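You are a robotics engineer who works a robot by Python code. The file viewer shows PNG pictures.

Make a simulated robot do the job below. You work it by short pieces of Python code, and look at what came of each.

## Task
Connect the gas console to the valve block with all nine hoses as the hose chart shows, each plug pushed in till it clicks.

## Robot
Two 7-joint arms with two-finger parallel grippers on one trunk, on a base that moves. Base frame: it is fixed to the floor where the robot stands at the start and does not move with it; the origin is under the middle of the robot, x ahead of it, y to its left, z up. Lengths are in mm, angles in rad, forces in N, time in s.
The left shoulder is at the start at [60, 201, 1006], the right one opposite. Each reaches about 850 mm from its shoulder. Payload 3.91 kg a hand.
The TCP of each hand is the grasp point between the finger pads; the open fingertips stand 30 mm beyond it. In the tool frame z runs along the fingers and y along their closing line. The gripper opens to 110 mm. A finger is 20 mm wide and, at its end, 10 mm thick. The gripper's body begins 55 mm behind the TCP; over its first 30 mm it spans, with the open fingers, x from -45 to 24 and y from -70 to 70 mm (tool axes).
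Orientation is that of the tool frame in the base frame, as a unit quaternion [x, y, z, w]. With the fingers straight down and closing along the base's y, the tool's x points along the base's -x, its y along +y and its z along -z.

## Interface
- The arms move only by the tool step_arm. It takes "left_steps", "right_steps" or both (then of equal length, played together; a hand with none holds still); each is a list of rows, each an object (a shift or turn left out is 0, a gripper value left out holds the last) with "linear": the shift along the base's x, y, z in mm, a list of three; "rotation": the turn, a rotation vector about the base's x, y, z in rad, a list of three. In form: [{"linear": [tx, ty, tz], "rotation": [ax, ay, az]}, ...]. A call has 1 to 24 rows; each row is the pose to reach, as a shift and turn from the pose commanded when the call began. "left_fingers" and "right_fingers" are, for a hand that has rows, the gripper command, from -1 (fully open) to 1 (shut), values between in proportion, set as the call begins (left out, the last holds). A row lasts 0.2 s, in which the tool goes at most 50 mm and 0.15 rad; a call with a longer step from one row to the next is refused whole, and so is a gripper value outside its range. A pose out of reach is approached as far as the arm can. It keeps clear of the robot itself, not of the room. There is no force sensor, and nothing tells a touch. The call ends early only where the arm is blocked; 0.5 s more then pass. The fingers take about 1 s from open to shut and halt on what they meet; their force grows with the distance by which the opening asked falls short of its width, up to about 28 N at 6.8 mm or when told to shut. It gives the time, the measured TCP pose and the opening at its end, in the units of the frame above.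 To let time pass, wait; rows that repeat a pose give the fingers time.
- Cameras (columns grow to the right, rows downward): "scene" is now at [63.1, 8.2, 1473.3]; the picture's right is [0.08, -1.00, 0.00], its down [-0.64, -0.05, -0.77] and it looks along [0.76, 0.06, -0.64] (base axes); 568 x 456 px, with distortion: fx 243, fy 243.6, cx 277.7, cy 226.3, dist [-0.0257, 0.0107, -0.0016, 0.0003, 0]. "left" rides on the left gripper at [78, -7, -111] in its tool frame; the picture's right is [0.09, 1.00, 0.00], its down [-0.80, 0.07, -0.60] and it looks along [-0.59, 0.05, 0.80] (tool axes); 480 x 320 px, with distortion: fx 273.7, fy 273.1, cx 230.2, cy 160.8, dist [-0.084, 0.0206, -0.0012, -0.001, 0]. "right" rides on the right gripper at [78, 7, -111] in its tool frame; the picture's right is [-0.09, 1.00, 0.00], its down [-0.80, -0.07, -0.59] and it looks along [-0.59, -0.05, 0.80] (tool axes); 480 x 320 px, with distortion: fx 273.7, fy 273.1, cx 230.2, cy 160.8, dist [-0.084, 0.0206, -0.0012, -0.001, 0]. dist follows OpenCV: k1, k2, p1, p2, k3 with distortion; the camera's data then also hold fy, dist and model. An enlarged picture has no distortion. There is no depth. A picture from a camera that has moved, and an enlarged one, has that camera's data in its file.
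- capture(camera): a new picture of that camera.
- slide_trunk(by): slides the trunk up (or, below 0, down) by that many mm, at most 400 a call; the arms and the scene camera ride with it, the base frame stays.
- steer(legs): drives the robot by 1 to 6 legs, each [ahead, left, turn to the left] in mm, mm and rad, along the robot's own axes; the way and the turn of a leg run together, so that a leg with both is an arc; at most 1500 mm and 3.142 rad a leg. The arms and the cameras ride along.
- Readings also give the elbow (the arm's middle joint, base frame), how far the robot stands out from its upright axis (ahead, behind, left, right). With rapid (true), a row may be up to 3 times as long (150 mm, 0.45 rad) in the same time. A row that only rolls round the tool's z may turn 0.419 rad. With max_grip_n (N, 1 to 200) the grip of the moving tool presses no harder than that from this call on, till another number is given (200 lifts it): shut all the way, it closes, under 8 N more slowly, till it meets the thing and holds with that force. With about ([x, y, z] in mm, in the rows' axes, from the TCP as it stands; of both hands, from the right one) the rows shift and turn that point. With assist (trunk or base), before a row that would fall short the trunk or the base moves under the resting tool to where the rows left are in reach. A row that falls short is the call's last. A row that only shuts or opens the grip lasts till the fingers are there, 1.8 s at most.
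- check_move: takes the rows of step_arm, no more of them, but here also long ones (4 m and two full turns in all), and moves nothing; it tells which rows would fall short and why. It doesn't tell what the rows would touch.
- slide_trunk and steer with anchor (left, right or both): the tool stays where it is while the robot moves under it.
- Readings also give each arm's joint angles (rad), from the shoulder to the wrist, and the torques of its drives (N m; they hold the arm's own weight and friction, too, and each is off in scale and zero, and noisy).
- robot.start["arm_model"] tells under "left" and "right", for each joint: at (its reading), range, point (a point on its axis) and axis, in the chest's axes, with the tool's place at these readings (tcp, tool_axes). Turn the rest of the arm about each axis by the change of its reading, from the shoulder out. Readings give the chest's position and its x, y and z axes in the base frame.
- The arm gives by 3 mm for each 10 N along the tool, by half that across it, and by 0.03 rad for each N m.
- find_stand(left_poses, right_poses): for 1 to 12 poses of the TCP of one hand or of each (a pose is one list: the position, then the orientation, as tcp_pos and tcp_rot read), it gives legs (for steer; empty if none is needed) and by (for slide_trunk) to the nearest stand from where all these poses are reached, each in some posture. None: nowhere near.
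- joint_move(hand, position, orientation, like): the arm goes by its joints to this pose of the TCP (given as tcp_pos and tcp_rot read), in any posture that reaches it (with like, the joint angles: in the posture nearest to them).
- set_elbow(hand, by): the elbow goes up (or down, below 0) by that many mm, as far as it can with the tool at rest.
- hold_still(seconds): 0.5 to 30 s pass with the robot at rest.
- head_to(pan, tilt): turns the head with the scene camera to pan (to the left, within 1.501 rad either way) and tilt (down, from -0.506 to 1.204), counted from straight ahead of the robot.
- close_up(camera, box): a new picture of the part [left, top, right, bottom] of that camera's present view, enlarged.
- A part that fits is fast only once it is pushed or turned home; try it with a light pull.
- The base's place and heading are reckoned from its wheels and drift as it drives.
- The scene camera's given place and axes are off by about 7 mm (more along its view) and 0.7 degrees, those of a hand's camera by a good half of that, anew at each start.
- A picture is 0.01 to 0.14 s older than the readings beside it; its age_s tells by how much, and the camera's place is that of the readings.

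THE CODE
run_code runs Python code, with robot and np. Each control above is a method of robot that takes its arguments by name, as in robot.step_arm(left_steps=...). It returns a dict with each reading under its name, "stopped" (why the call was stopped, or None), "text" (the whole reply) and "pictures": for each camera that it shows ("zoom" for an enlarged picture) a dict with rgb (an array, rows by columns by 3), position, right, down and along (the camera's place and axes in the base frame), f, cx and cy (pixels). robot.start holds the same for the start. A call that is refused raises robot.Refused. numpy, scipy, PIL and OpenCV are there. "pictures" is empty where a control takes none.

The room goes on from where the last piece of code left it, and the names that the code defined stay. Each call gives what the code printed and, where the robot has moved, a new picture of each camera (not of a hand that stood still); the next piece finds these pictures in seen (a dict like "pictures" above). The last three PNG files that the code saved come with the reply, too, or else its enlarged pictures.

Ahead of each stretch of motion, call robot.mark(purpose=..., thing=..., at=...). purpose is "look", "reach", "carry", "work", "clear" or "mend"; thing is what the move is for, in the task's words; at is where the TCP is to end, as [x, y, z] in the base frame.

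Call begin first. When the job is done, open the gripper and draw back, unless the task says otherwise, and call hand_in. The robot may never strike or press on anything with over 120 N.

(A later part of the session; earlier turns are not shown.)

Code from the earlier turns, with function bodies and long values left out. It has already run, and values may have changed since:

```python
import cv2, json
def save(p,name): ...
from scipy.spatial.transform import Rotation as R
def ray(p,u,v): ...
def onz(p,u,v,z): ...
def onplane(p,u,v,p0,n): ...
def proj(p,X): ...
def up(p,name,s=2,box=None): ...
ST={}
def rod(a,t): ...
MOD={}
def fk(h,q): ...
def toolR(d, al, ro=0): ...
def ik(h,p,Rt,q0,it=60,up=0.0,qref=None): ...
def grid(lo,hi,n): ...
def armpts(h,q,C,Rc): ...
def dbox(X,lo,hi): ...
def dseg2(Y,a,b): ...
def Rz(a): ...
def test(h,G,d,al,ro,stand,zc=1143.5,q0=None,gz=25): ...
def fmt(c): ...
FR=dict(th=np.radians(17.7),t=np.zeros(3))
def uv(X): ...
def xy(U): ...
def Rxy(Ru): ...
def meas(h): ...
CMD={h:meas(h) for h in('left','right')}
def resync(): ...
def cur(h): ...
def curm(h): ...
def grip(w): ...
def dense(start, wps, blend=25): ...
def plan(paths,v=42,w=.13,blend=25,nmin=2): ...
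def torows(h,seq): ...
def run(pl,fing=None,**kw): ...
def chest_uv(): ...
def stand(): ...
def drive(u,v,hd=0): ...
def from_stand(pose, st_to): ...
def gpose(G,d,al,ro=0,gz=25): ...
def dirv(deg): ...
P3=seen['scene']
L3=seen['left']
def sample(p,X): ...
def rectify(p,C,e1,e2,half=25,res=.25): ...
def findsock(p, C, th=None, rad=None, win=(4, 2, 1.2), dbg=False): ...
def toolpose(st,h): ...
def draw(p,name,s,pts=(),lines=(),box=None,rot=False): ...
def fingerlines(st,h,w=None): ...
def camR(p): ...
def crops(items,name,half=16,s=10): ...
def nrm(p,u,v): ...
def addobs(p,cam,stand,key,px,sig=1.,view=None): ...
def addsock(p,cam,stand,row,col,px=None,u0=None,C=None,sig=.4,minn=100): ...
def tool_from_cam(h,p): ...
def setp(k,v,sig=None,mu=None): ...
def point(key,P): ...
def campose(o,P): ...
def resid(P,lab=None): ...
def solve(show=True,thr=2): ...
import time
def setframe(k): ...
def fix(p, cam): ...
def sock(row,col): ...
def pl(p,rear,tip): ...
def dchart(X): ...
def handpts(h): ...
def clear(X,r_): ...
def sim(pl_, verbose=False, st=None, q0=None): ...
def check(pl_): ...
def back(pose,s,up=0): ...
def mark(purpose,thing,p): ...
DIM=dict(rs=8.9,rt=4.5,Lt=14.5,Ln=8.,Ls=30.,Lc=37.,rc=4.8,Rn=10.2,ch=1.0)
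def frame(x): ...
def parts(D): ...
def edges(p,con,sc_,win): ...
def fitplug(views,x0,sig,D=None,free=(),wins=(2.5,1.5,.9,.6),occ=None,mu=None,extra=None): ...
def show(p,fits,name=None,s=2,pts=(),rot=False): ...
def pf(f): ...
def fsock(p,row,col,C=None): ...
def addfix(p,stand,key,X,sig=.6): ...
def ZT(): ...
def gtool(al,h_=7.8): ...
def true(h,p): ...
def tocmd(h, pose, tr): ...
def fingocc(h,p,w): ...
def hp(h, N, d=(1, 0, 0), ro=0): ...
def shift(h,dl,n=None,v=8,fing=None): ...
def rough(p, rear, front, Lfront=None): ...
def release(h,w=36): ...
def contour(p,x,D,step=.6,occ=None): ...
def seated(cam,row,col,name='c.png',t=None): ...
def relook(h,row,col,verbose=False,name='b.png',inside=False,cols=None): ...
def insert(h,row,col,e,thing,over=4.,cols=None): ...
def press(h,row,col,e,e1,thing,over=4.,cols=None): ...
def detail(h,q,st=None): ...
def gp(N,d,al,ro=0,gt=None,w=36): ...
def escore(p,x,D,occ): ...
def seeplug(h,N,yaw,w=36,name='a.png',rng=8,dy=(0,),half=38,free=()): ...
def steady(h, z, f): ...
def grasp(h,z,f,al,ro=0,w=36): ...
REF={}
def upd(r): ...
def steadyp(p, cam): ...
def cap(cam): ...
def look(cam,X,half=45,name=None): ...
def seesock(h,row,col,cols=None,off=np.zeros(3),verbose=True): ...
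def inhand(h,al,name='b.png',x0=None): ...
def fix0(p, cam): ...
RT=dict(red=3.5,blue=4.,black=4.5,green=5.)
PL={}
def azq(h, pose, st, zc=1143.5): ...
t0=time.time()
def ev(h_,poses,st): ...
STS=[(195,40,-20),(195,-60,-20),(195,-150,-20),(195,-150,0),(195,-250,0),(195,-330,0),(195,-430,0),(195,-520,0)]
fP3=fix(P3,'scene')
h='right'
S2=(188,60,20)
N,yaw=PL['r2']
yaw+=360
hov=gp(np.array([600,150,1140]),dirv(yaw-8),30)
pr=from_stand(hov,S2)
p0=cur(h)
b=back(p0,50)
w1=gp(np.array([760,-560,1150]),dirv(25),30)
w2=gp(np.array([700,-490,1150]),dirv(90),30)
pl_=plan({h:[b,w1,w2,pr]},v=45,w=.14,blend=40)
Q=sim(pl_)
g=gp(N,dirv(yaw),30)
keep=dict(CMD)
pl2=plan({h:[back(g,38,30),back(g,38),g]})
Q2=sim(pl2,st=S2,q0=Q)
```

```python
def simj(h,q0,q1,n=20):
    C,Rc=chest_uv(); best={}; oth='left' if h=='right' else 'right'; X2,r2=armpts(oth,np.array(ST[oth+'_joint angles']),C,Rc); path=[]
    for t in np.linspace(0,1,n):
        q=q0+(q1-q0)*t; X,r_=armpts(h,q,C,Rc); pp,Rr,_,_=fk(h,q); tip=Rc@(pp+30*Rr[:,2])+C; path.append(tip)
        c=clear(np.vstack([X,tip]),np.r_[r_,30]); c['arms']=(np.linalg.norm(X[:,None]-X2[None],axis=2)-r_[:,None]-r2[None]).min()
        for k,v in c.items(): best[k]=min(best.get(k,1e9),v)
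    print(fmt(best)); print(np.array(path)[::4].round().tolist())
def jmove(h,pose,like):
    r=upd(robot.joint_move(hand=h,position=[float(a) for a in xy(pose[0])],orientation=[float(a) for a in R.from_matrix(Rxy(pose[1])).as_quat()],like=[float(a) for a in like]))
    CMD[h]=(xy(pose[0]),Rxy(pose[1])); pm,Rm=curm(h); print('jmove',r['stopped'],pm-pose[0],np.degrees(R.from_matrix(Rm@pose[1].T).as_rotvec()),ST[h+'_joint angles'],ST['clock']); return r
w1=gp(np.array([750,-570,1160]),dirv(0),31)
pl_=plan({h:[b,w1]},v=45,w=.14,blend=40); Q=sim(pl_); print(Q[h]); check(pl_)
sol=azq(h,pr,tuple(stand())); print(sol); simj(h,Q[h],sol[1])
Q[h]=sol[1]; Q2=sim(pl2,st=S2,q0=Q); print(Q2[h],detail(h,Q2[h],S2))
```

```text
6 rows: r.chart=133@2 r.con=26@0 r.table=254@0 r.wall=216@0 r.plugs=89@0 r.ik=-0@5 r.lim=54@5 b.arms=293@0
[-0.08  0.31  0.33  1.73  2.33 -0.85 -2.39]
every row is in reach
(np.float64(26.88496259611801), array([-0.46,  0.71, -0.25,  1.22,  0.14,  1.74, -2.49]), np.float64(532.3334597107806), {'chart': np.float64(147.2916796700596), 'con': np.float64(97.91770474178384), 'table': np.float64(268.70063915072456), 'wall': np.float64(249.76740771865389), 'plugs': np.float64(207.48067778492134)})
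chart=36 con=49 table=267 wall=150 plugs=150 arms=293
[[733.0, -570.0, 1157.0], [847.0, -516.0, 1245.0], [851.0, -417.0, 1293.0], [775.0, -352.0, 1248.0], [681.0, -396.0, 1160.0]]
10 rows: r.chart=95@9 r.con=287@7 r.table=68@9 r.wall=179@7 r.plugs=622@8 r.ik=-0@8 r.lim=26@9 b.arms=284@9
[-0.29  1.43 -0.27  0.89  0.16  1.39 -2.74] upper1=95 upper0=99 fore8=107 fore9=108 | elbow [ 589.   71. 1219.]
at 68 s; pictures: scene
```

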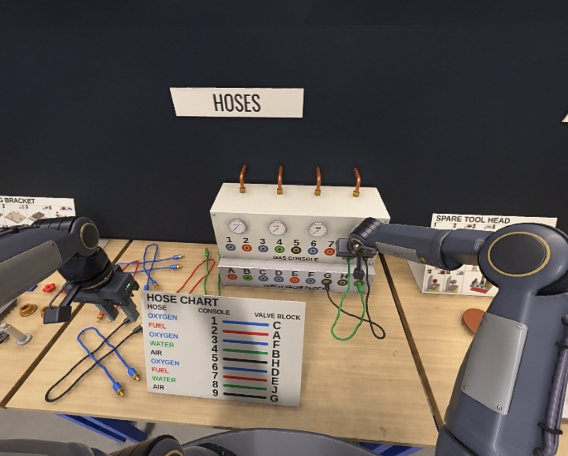

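```python
w1=gp(np.array([735,-570,1180]),dirv(0),31); pr=(pr[0]+[0,0,15],pr[1])
pl_=plan({h:[b,w1]},v=45,w=.14,blend=40)
mark('clear','green water hose plug in 8',w1[0]); release(h,36); run(pl_)
mark('reach','red fuel hose, plug for console 7',g[0])
sol=azq(h,pr,tuple(stand())); simj(h,np.array(ST['right_joint angles']),sol[1])
jmove(h,pr,sol[1])
for k in(('c',8),('c',9),('b',9),('b',7)):
    try: DIM['rt']=5; seated('scene',*k,name='t.png')
    except Exception as ex: print(k,ex)
Zs=look('scene',[800,-560,930],170); up(Zs,'c.png',2); up(cap('right'),'a.png',2)
```

```text
right tcp [ 830.07 -603.99 1019.2 ] err [ 0.58 -0.85 -1.15] [-0.06  0.13  0.12] w 36.3 q [ 0.1   0.79  0.29  1.5   2.04 -0.6  -2.33] t 68.5
right tcp [ 702.7  -568.78 1203.3 ] err [0.22 1.22 0.23] [-0.02  0.34  0.14] w 36.3 q [ 0.05  0.28  0.53  1.73  2.31 -0.94 -2.38] t 70.2
chart=47 con=71 table=268 wall=155 plugs=177 arms=293
[[717.0, -571.0, 1179.0], [839.0, -520.0, 1270.0], [848.0, -422.0, 1323.0], [773.0, -353.0, 1275.0], [680.0, -394.0, 1178.0]]
jmove None [0.12 0.91 0.32] [-0.14 -0.05 -0.12] [-0.422, 0.686, -0.159, 1.203, 0.093, 1.773, -2.443] 74.2
panel shift [-2.11  0.1   1.43] sd [0.51 0.11 0.51] n 3
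c 8 nut-socket [-1.01 -0.19 -0.08] N [ 861.11 -603.89  996.28] yaw/pitch/roll [-0.55 -2.14 40.42] inl 137/153 sd [0.71 0.24 0.64] [0.47 0.89]
panel shift [-1.48  0.03  0.83] sd [0.51 0.16 0.51] n 2
c 9 nut-socket [-0.43  0.15 -0.02] N [ 862.33 -661.84  995.74] yaw/pitch/roll [ 0.12  0.26 -8.26] inl 157/173 sd [0.68 0.28 0.62] [0.44 0.81]
panel shift [-3.33  0.79  3.37] sd [0.73 0.29 0.93] n 2
b 9 nut-socket [-0.76  0.17 -0.16] N [ 819.91 -661.04  882.79] yaw/pitch/roll [ -0.1   -1.49 -20.42] inl 159/175 sd [0.57 0.25 0.64] [0.45 0.97]
panel shift [-1.05 -0.19  0.46] sd [0.28 0.06 0.36] n 4
b 7 nut-socket [-1.06  0.04  0.01] N [ 821.88 -545.72  880.05] yaw/pitch/roll [ 0.3   0.28 -0.85] inl 160/173 sd [0.59 0.16 0.67] [0.37 1.03]
at 74 s; pictures: scene, right, t.png, c.png, a.png
```

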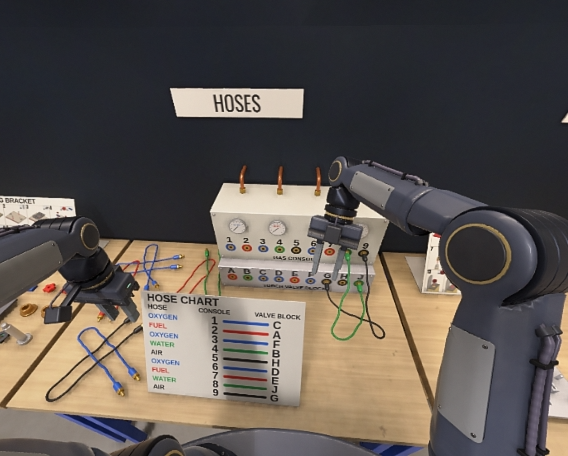

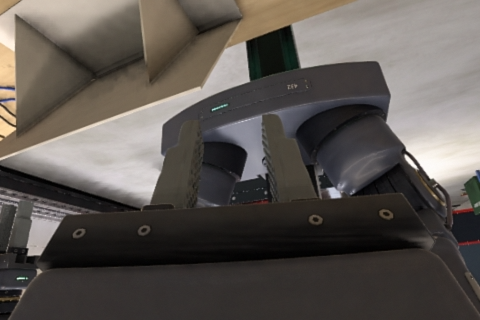

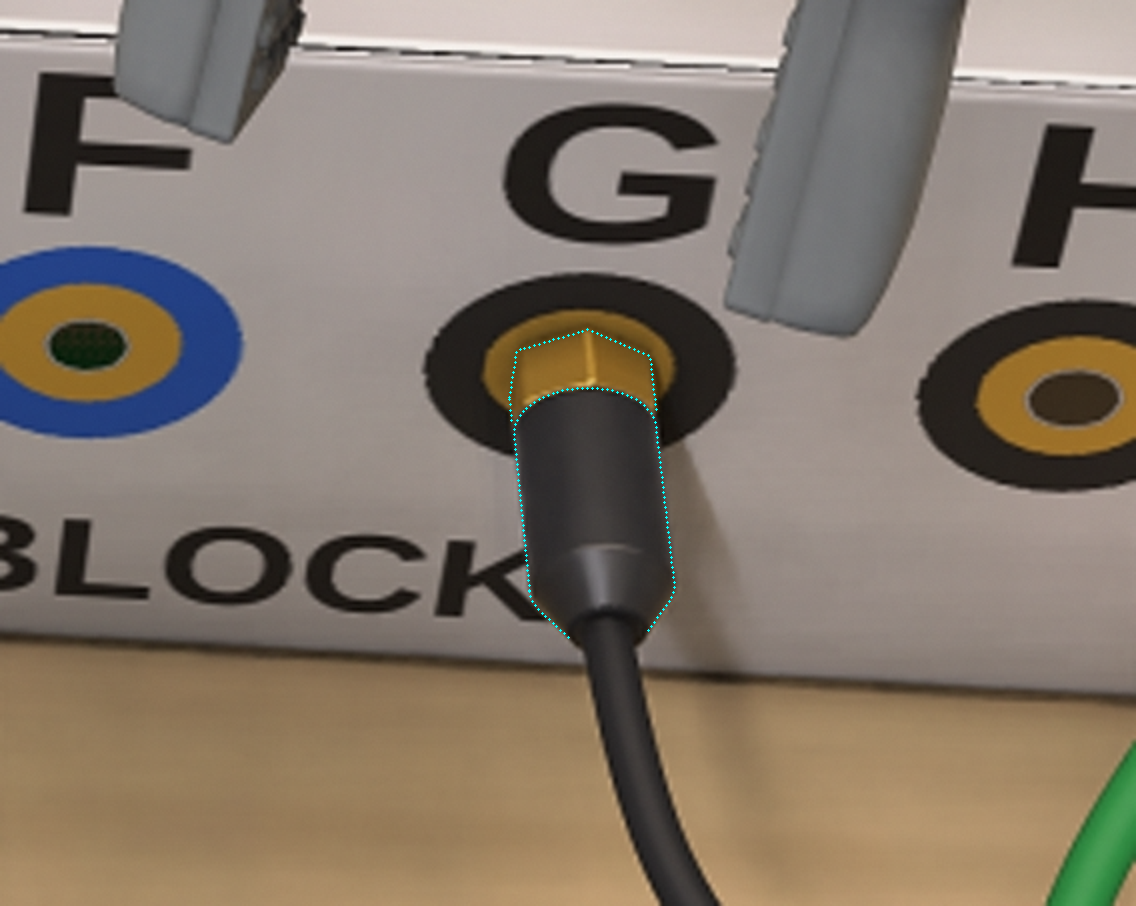

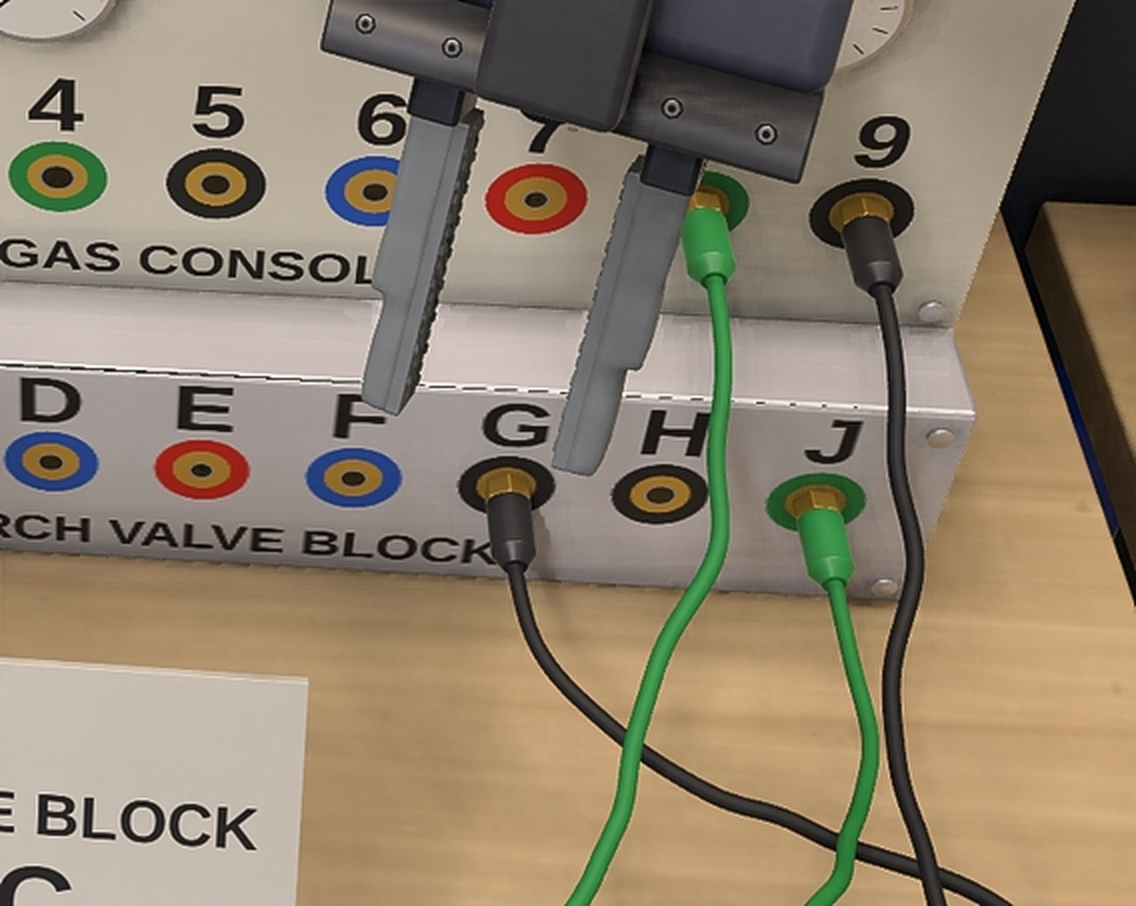

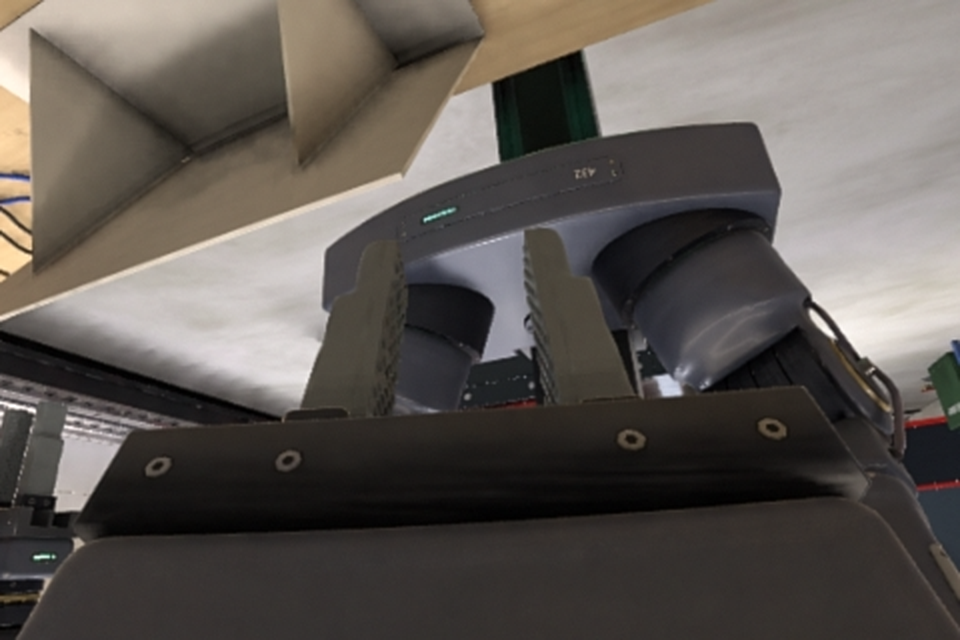

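```python
pR=cap('right'); pS=cap('scene'); st=stand(); print(st)
def rb(X): return Rz(-np.radians(st[2]))@(np.array(X)-[st[0],st[1],0])
# shelf's front top edge: along the scene ray through its rim
o,d=ray(pS,270,428.3)
for z_ in(980,1000,1020,1040): X=o+d*(z_-o[2])/d[2]; print(rb(X),proj(pR,X)*2)
for x_ in(170,):
    print('bottom',rb(onplane(pR,265,75,[st[0]+x_,0,0],[1,0,0])),'top',rb(onplane(pR,260,116,[st[0]+x_,0,0],[1,0,0])))
for z_ in(940,): print('corners',rb(onz(pR,377,62,z_)),rb(onz(pR,163,124,z_)))
for x_ in(0,-50,-100): print('column',rb(onplane(pR,247,42,[st[0]+x_,0,0],[1,0,0])),rb(onplane(pR,292,26,[st[0]+x_,0,0],[1,0,0])))
```

```text
[ 192.86 -426.67   -0.18]
[175.53  43.08 980.  ] [461.16 249.96]
[ 172.01   42.21 1000.  ] [464.8  270.76]
[ 168.49   41.34 1020.  ] [468.52 292.05]
[ 164.97   40.46 1040.  ] [472.32 313.83]
bottom [170.1  -30.35 888.97] top [170.04 -11.6  974.53]
corners [ 179.35 -213.17  940.  ] [184.62 187.17 940.  ]
column [ -0.15  46.43 598.4 ] [  0.28 -88.68 600.68]
column [-50.19  60.82 542.28] [-49.73 -86.16 544.75]
column [-100.24   75.21  486.15] [-99.74 -83.63 488.83]
at 74 s; pictures: none, as the robot has not moved
```

```python
def drive(u,v,hd=0):
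    x,y,a=ST['robot x, y, heading']; tg=xy([u,v,0]); d=(Rz(-a)@(tg-np.array([x,y,tg[2]])))[:2]; ph=np.radians(hd)+FR['th']-a
    M=np.eye(2) if abs(ph)<1e-4 else np.array([[np.sin(ph),-(1-np.cos(ph))],[1-np.cos(ph),np.sin(ph)]])/ph
    l=np.linalg.solve(M,d); r=upd(robot.steer(legs=[[float(l[0]),float(l[1]),float(ph)]]))
    x2,y2,a2=ST['robot x, y, heading']
    for h_ in CMD:
        p,Rm=CMD[h_]; p=Rz(a2-a)@(p-[x,y,0])+[x2,y2,0]; Rm=Rz(a2-a)@Rm; pm,Rmm=meas(h_)
        print(h_,'carried cmd - measured',p-pm,np.degrees(R.from_matrix(Rm@Rmm.T).as_rotvec())); CMD[h_]=(p,Rm)
    print('drive',r['stopped'],stand(),ST['clock']); return r
S2=(185,30,20)
r=drive(*S2)
Zl=look('scene',[720,150,830],330); up(Zl,'c.png',2)
```

```text
left carried cmd - measured [-0.65  1.5   0.4 ] [ 0.24 -0.04 -0.11]
right carried cmd - measured [-0.54  0.05  0.08] [0.05 0.08 0.02]
drive None [186.61  34.21  19.47] 77.3
at 77 s; pictures: scene, right, left, c.png
```

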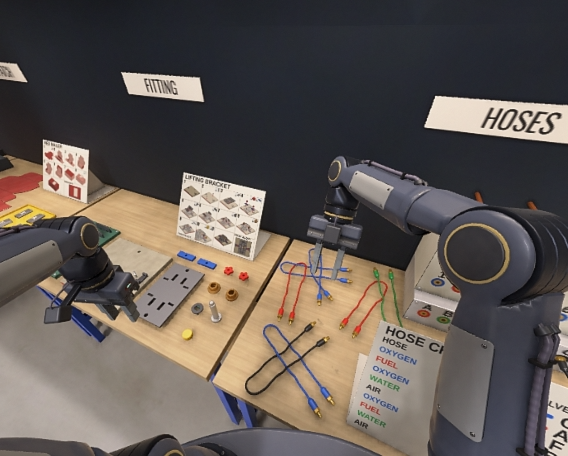

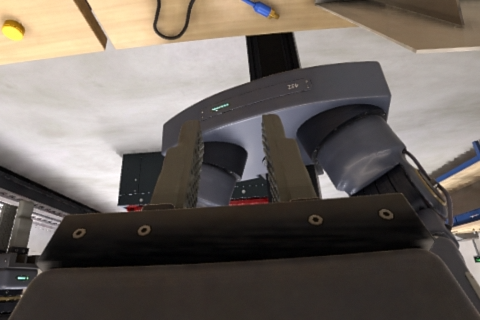

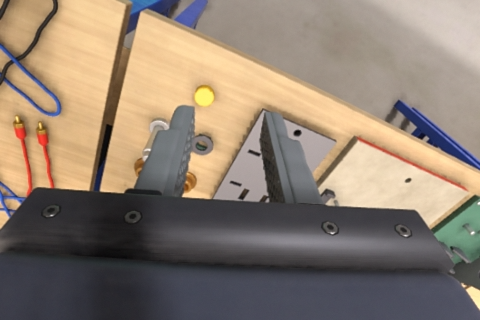

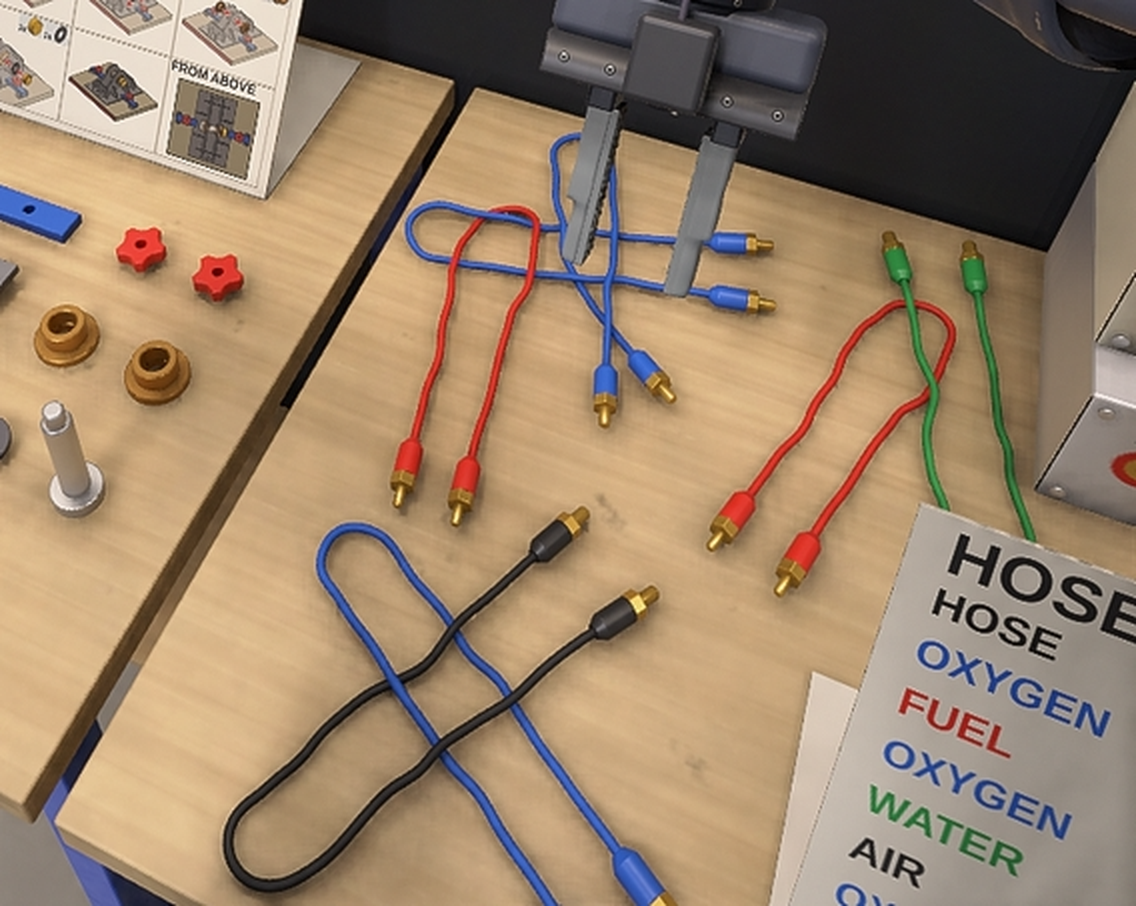

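```python
z=look('scene',onz(Zl,490/2,235/2,824),60); up(z,'a.png',2)
z=look('scene',onz(Zl,930/2,360/2,824),70); up(z,'b.png',2)
z=look('scene',onz(Zl,450/2,690/2,824),70); up(z,'c.png',2)
```

```text
at 77 s; pictures: a.png, b.png, c.png
```

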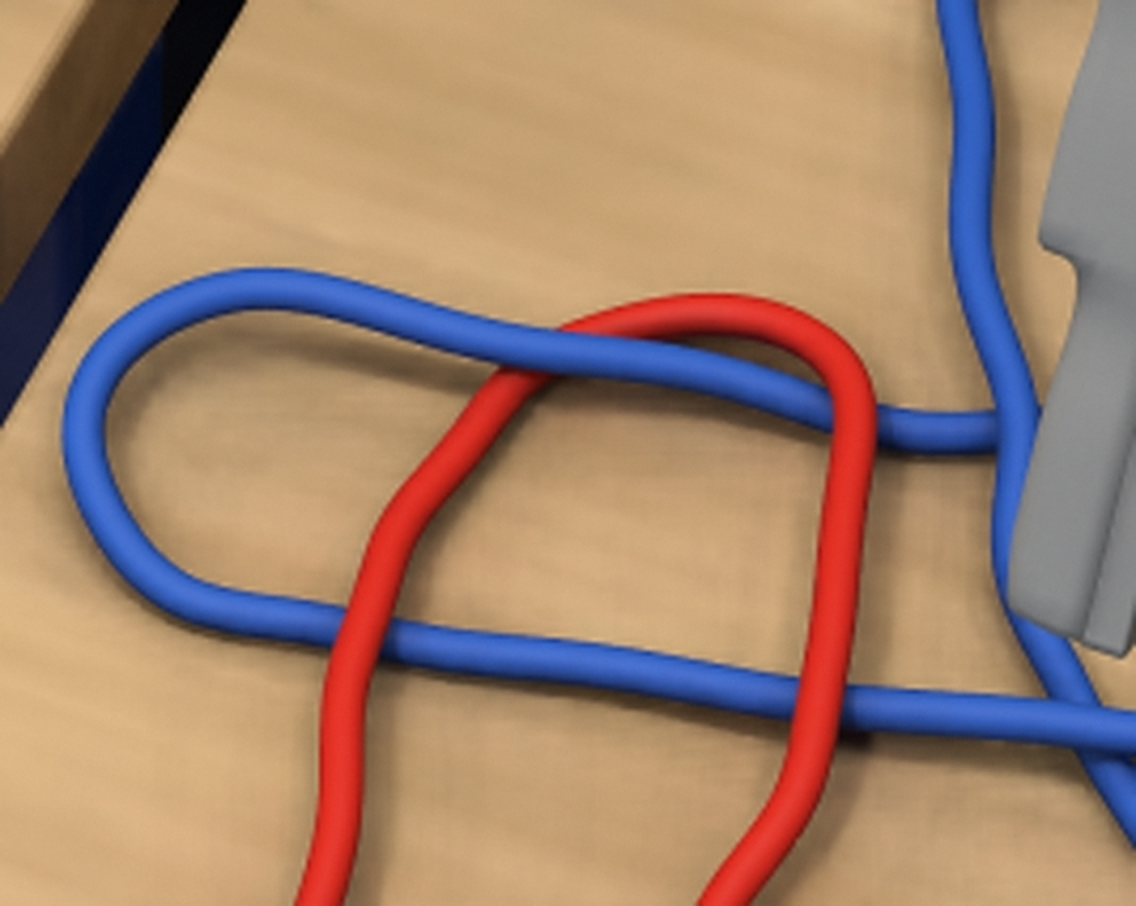

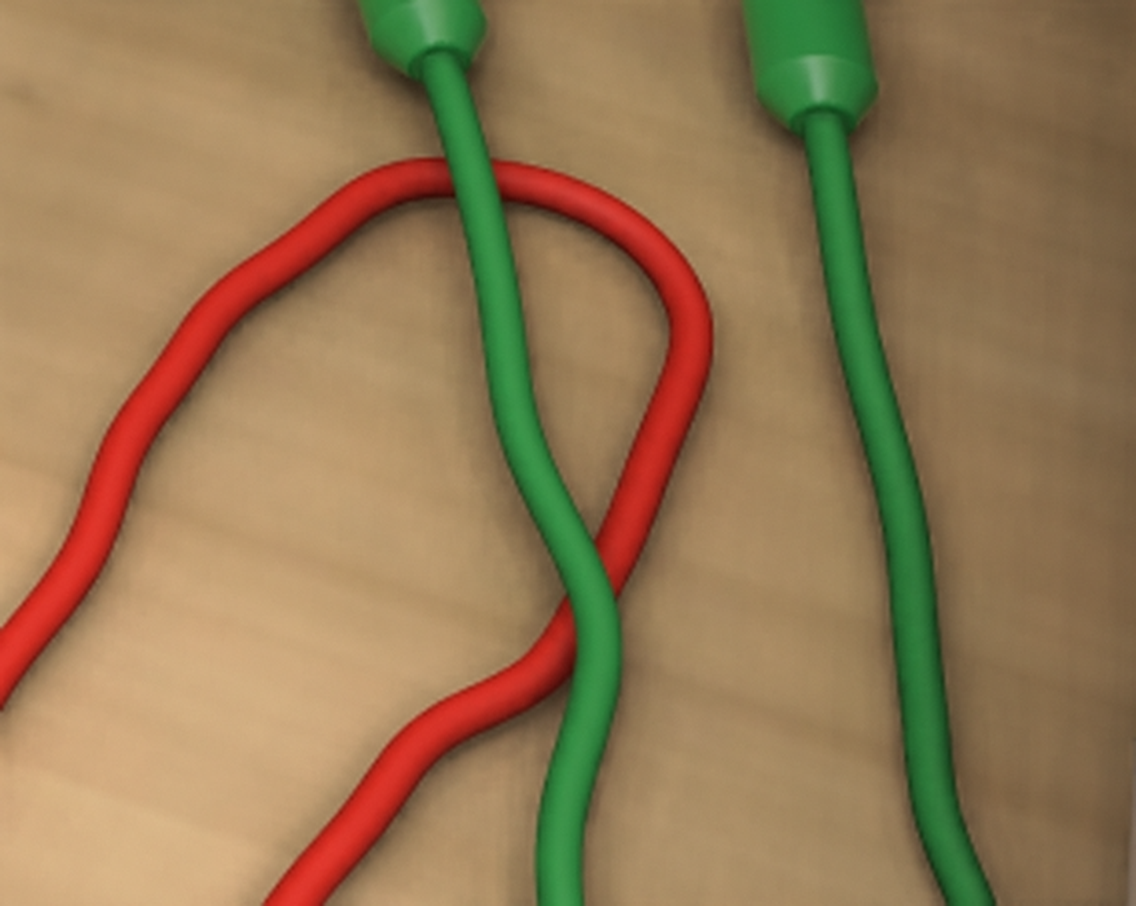

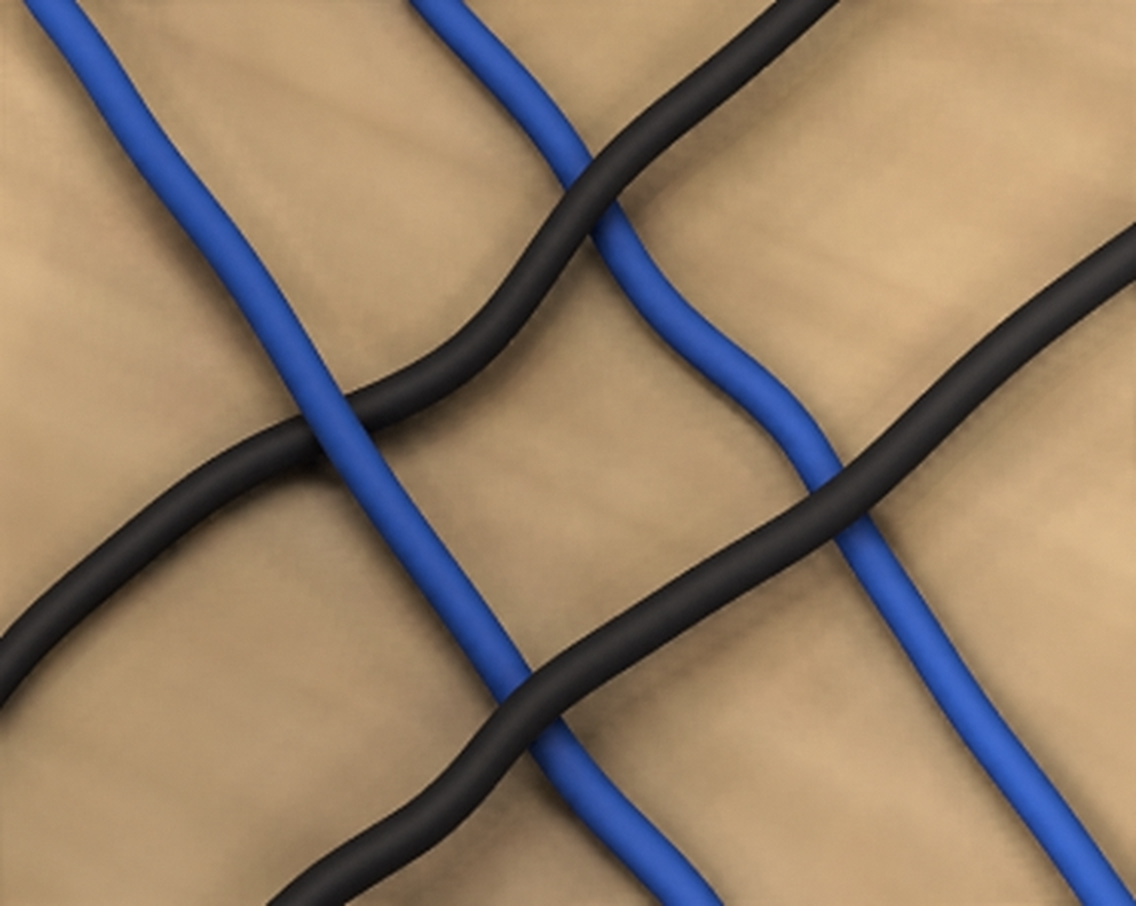

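```python
DIM['rt']=3.5
N,yaw=rough(Zl,(470/2,455/2),(457/2,520/2)); z,f=seeplug('scene',N,yaw,rng=5,free=('rt',)); N=f['N']; yaw=np.degrees(f['x'][3])%360
z1,f1=seeplug('scene',*rough(Zl,(412/2,438/2),(398/2,503/2)),rng=5,name='b.png')
g=gp(N,dirv(yaw),31)
pl_=plan({h:[back(g,38,40),back(g,38)]},v=42,blend=40); Q=sim(pl_); print(Q[h])
if check(pl_):
    mark('reach','red fuel hose, plug for console 7',g[0]); run(pl_); z,f=seeplug(h,N,yaw,rng=5,free=('rt',))
```

```text
{'rt': np.float64(3.3204061772648417)}
N [652.03 204.94 829.02] yaw/pitch/roll [-171.06    1.08    9.63] inl 221/231 sd [0.13 0.06 0.2 ] [0.19 0.54]
N [648.83 245.52 829.01] yaw/pitch/roll [-169.7    -0.      7.71] inl 221/229 sd [0.13 0.07 0.2 ] [0.2  0.54]
9 rows: r.chart=71@8 r.con=267@0 r.table=99@8 r.wall=177@8 r.plugs=603@8 r.ik=-0@5 r.lim=26@0 b.arms=280@8
[-0.29  1.52 -0.21  0.59  0.12  1.61 -2.67]
every row is in reach
right tcp [704.48 213.52 885.1 ] err [0.99 0.48 0.45] [-0.24 -0.19  0.15] w 36.3 q [-0.27  1.51 -0.11  0.6   0.02  1.6  -2.64] t 79.6
{'rt': np.float64(3.337496856293182)}
N [651.54 204.45 829.25] yaw/pitch/roll [188.71   1.03   9.31] inl 171/184 sd [0.41 0.11 0.19] [0.28 0.58]
at 80 s; pictures: scene, right, b.png, a.png
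```

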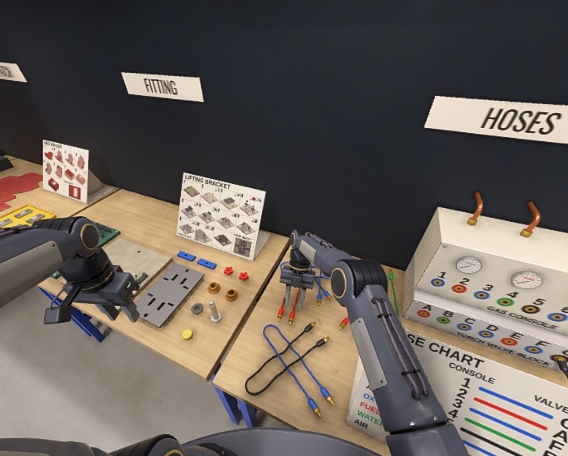

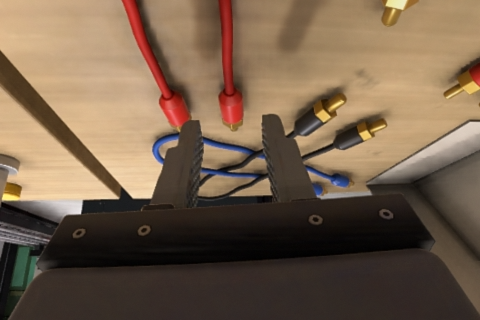

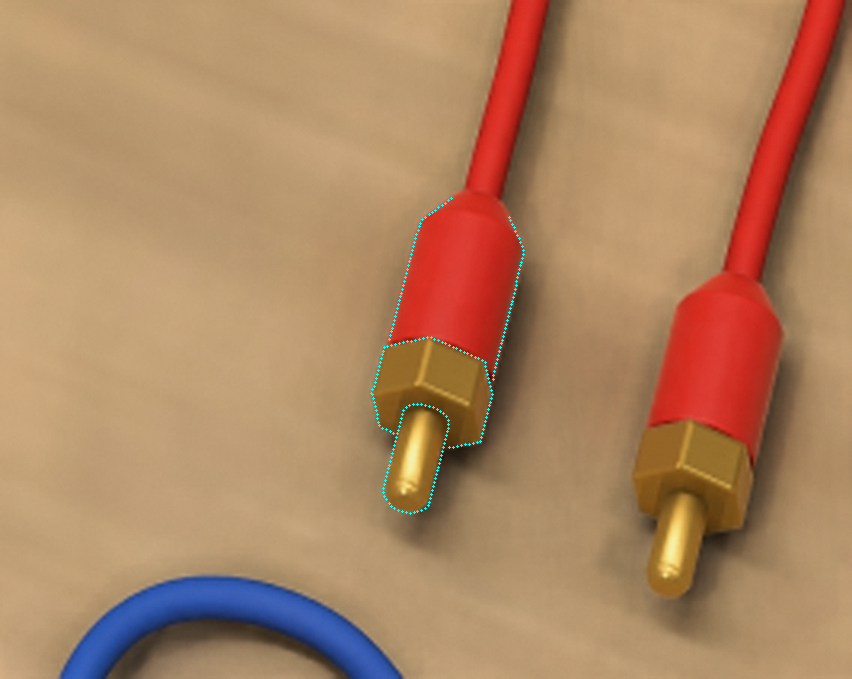

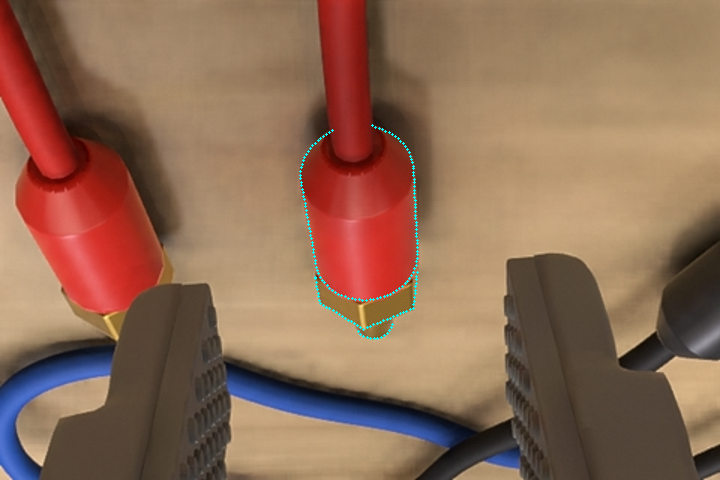

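```python
RT['red']=3.3; DIM['rt']=3.3
grasp(h,z,f,31)
zi,fi=inhand(h,31,name='a.png')
def dirp(yaw,pitch): return dirv(yaw)*np.cos(np.radians(pitch))+np.array([0,0,np.sin(np.radians(pitch))])
wp=[hp(h,[665,205,890],dirv(185)),hp(h,[760,240,1060],dirp(135,10)),hp(h,[860,280,1250],dirp(80,30)),hp(h,[905,285,1440],dirp(45,50))]
pl_=plan({h:wp},v=42,w=.14,blend=50); Q=sim(pl_); print(Q[h]); check(pl_)
```

```text
4 rows: r.chart=65@2 r.con=272@0 r.table=65@3 r.wall=180@0 r.plugs=599@0 r.ik=-0@0 r.lim=34@3 b.arms=282@3
right tcp [685.31 207.72 851.8 ] err [ 0.65 -1.92  0.68] [ 0.05 -0.08  0.16] w 36.3 q [-0.26  1.51 -0.1   0.72  0.02  1.48 -2.65] t 80.8
right tcp [685.6  207.31 852.  ] err [ 0.93 -2.33  0.88] [-0.05  0.04  0.18] w 15.5 q [-0.26  1.51 -0.1   0.72  0.02  1.49 -2.65] t 81.8
inl 87/105 in hand N [-15.22   0.3   36.09] was [-16.     0.    36.52] tilt 30.7 yaw 0.6 | world yaw, pitch [-170.51    0.39]
22 rows: r.chart=72@0 r.con=205@9 r.table=85@0 r.wall=112@8 r.plugs=589@7 r.ik=-0@16 r.lim=32@6 b.arms=284@0
[-0.64  0.72 -0.56  0.89  0.76  0.37 -0.76]
every row is in reach
at 82 s; pictures: scene, right, a.png
```

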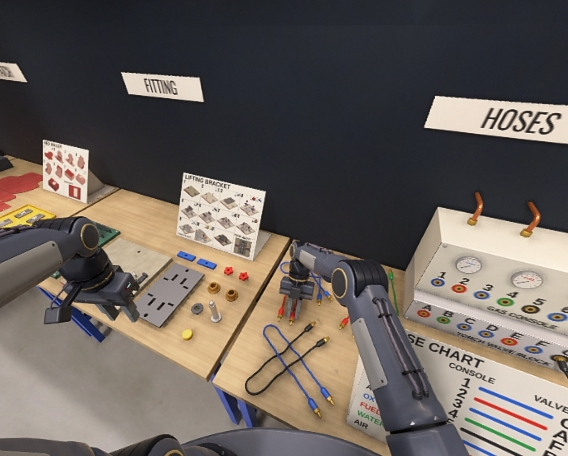

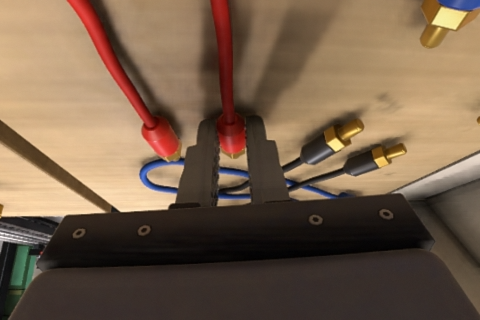

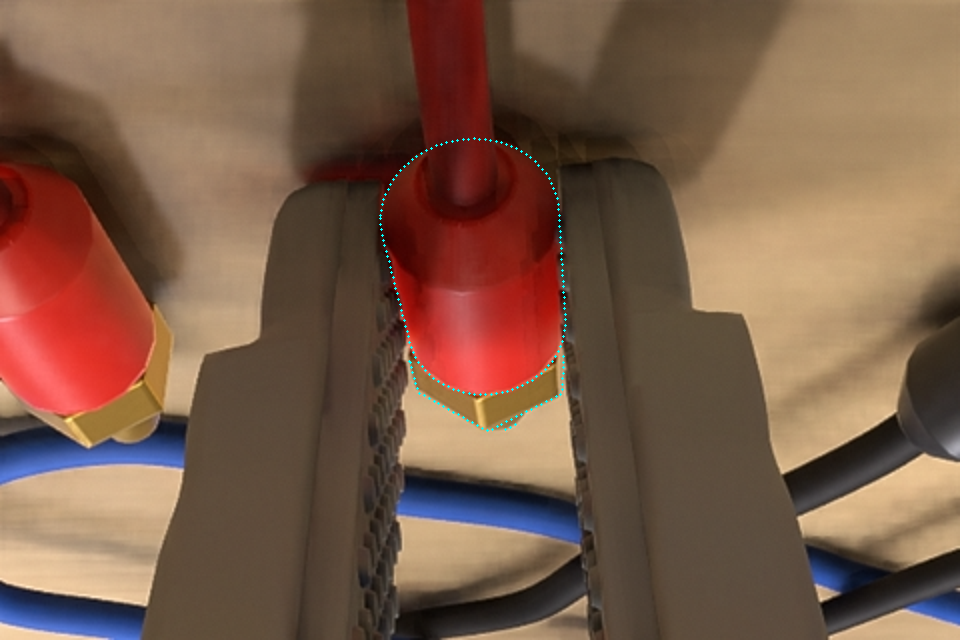

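```python
mark('carry','red fuel hose, drawn up out of the heap',wp[-1][0]); run(pl_)
Zl=look('scene',[850,200,950],330); up(Zl,'c.png',2)
```

```text
right tcp [ 878.89  255.89 1427.8 ] err [ 0.59 -1.98 -2.98] [-0.42  0.3  -0.04] w 15.5 q [-0.58  0.69 -0.42  0.89  0.57  0.35 -0.65] t 87.2
at 87 s; pictures: scene, right, c.png
```

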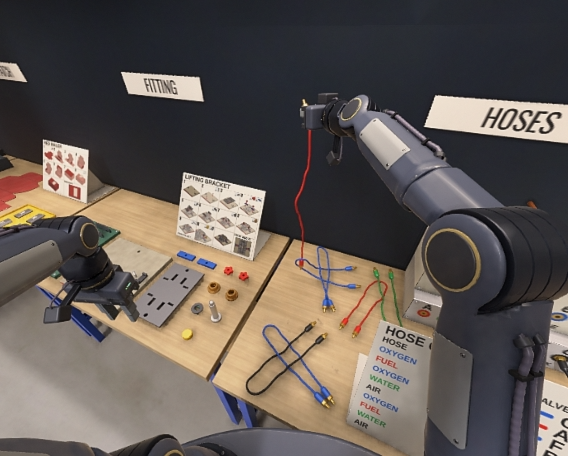

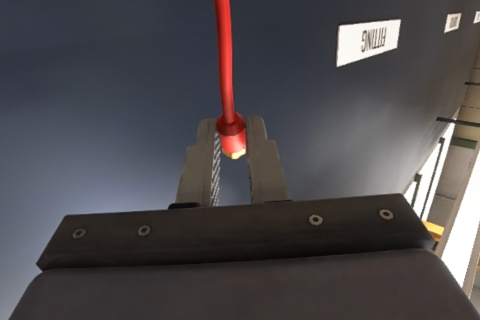

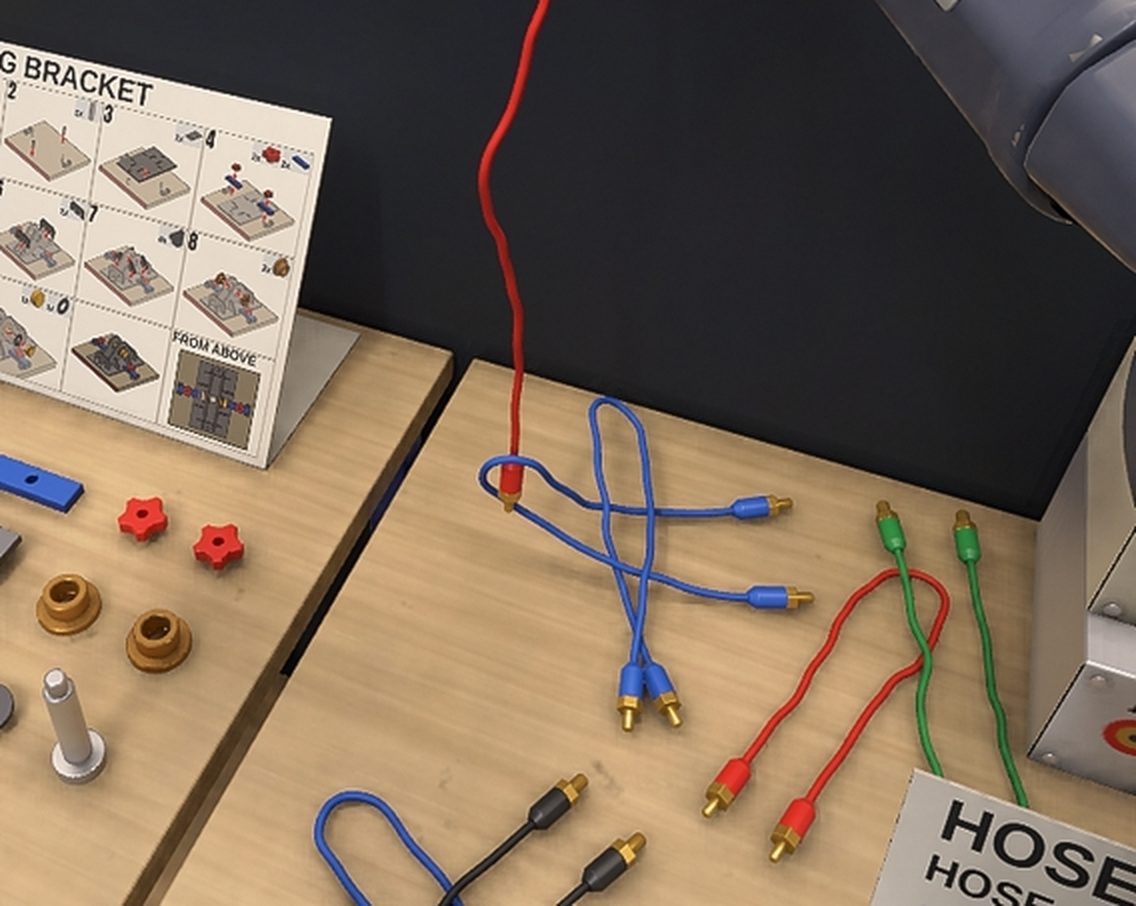

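```python
wp=[hp(h,[895,275,1500],dirp(45,58)),hp(h,[850,250,1540],dirp(43,55))]
pl_=plan({h:wp},v=30,w=.14,blend=30); Q=sim(pl_); print(Q[h])
if check(pl_):
    mark('carry','red fuel hose, drawn up out of the heap',wp[-1][0]); run(pl_)
    Zl=look('scene',[850,200,950],200); up(Zl,'c.png',2)
```

```text
6 rows: r.chart=223@5 r.con=370@0 r.table=268@5 r.wall=157@0 r.plugs=614@5 r.ik=-0@4 r.lim=84@1 b.arms=293@1
[-0.81  0.55 -0.64  0.92  0.48  0.4  -0.48]
every row is in reach
right tcp [ 824.14  223.59 1527.7 ] err [ 1.08 -0.87  0.2 ] [ 0.02 -0.18  0.15] w 15.5 q [-0.81  0.55 -0.65  0.93  0.5   0.4  -0.5 ] t 90.7
at 91 s; pictures: scene, right, c.png
```

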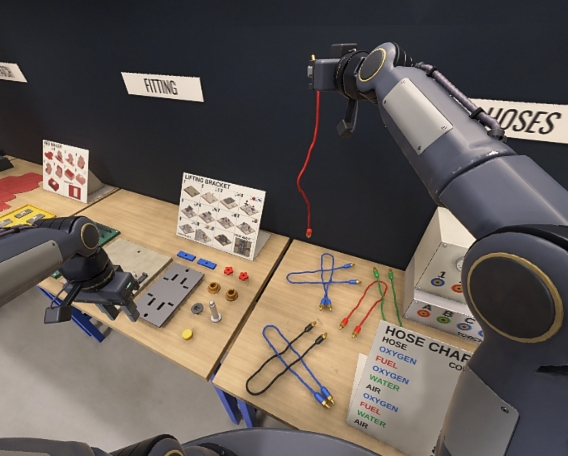

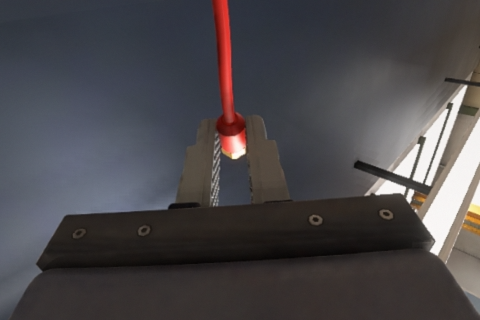

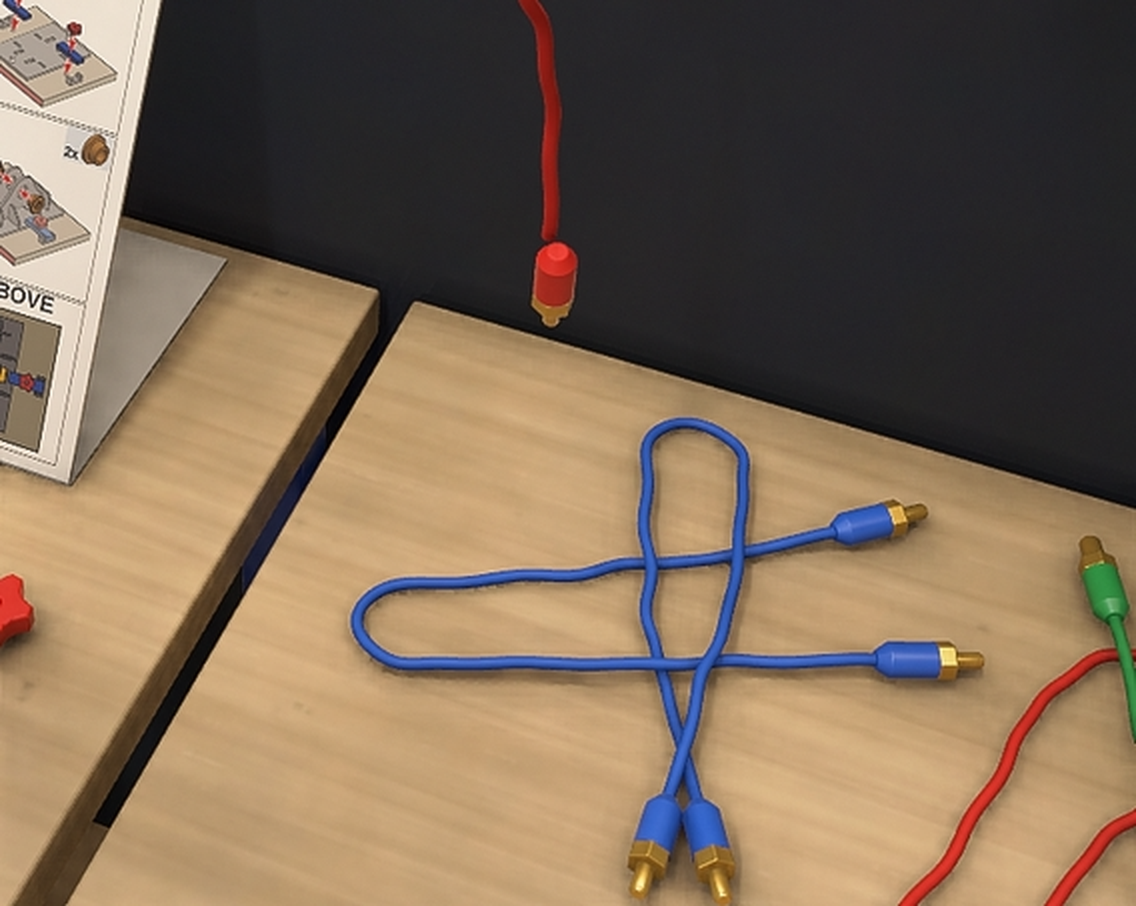

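```python
def colmask(rgb,col):
    hsv=cv2.cvtColor(rgb,cv2.COLOR_RGB2HSV).astype(int); H,S_,V=hsv[...,0],hsv[...,1],hsv[...,2]
    return dict(red=((H<7)|(H>172))&(S_>140)&(V>60),blue=(H>100)&(H<125)&(S_>120)&(V>70),green=(H>50)&(H<85)&(S_>100)&(V>50))[col]
tr=[]
for i in range(14):
    r=robot.close_up(camera='scene',box=[280,205,340,253]); p=r['pictures']['zoom']; m=colmask(p['rgb'],'red').astype(np.uint8)
    dt=cv2.distanceTransform(m,cv2.DIST_L2,3); y,x=np.unravel_index(dt.argmax(),dt.shape); tr.append((x,y)); print(r['text'][:60],x,y,p['f']); time.sleep(.15)
save(p,'a.png')
```

```text
9.45 times; it has an f, cx and cy of its own 248 25 2295.9
9.45 times; it has an f, cx and cy of its own 335 441 2295.9
9.45 times; it has an f, cx and cy of its own 300 302 2295.9
9.45 times; it has an f, cx and cy of its own 275 233 2295.9
9.45 times; it has an f, cx and cy of its own 284 322 2295.9
9.45 times; it has an f, cx and cy of its own 315 452 2295.9
9.45 times; it has an f, cx and cy of its own 248 20 2295.9
9.45 times; it has an f, cx and cy of its own 319 380 2295.9
9.45 times; it has an f, cx and cy of its own 294 273 2295.9
9.45 times; it has an f, cx and cy of its own 280 256 2295.9
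9.45 times; it has an f, cx and cy of its own 296 363 2295.9
9.45 times; it has an f, cx and cy of its own 315 452 2295.9
9.45 times; it has an f, cx and cy of its own 325 452 2295.9
9.45 times; it has an f, cx and cy of its own 311 363 2295.9
at 98 s; pictures: a.png
```

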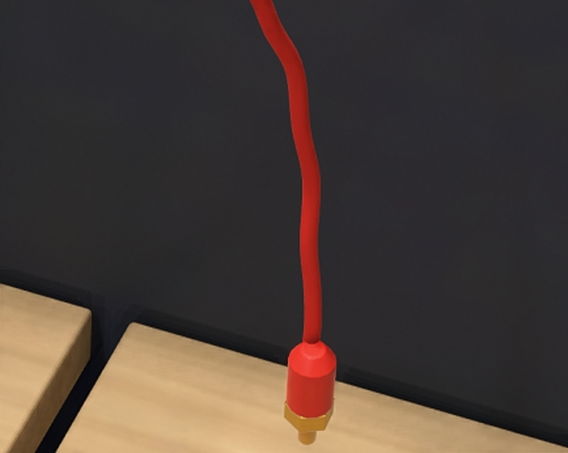

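```python
wp=[hp(h,[770,265,1460],dirp(35,45)),hp(h,[745,250,1390],dirp(30,38)),hp(h,[690,195,1300],dirp(22,25)),hp(h,[690,30,1160],dirp(20,0))]
pl_=plan({h:wp},v=36,w=.14,blend=50); Q=sim(pl_); print(Q[h])
if check(pl_):
    mark('carry','red fuel hose, free plug laid down for the left hand',wp[-1][0]); run(pl_)
    time.sleep(1.5); REF.clear(); Zl=look('scene',[720,200,850],220); up(Zl,'c.png',2)
```

```text
15 rows: r.chart=133@14 r.con=235@14 r.table=268@9 r.wall=229@0 r.plugs=599@14 r.ik=-0@11 r.lim=47@9 b.arms=258@7
[-1.66  0.38 -1.57  2.   -0.02  0.64  0.09]
every row is in reach
right tcp [ 661.43   17.87 1182.3 ] err [ 0.95 -1.06 -0.94] [0.12 0.16 0.08] w 15.5 q [-1.66  0.42 -1.61  2.    0.07  0.64  0.01] t 105.9
at 106 s; pictures: scene, right, c.png
```

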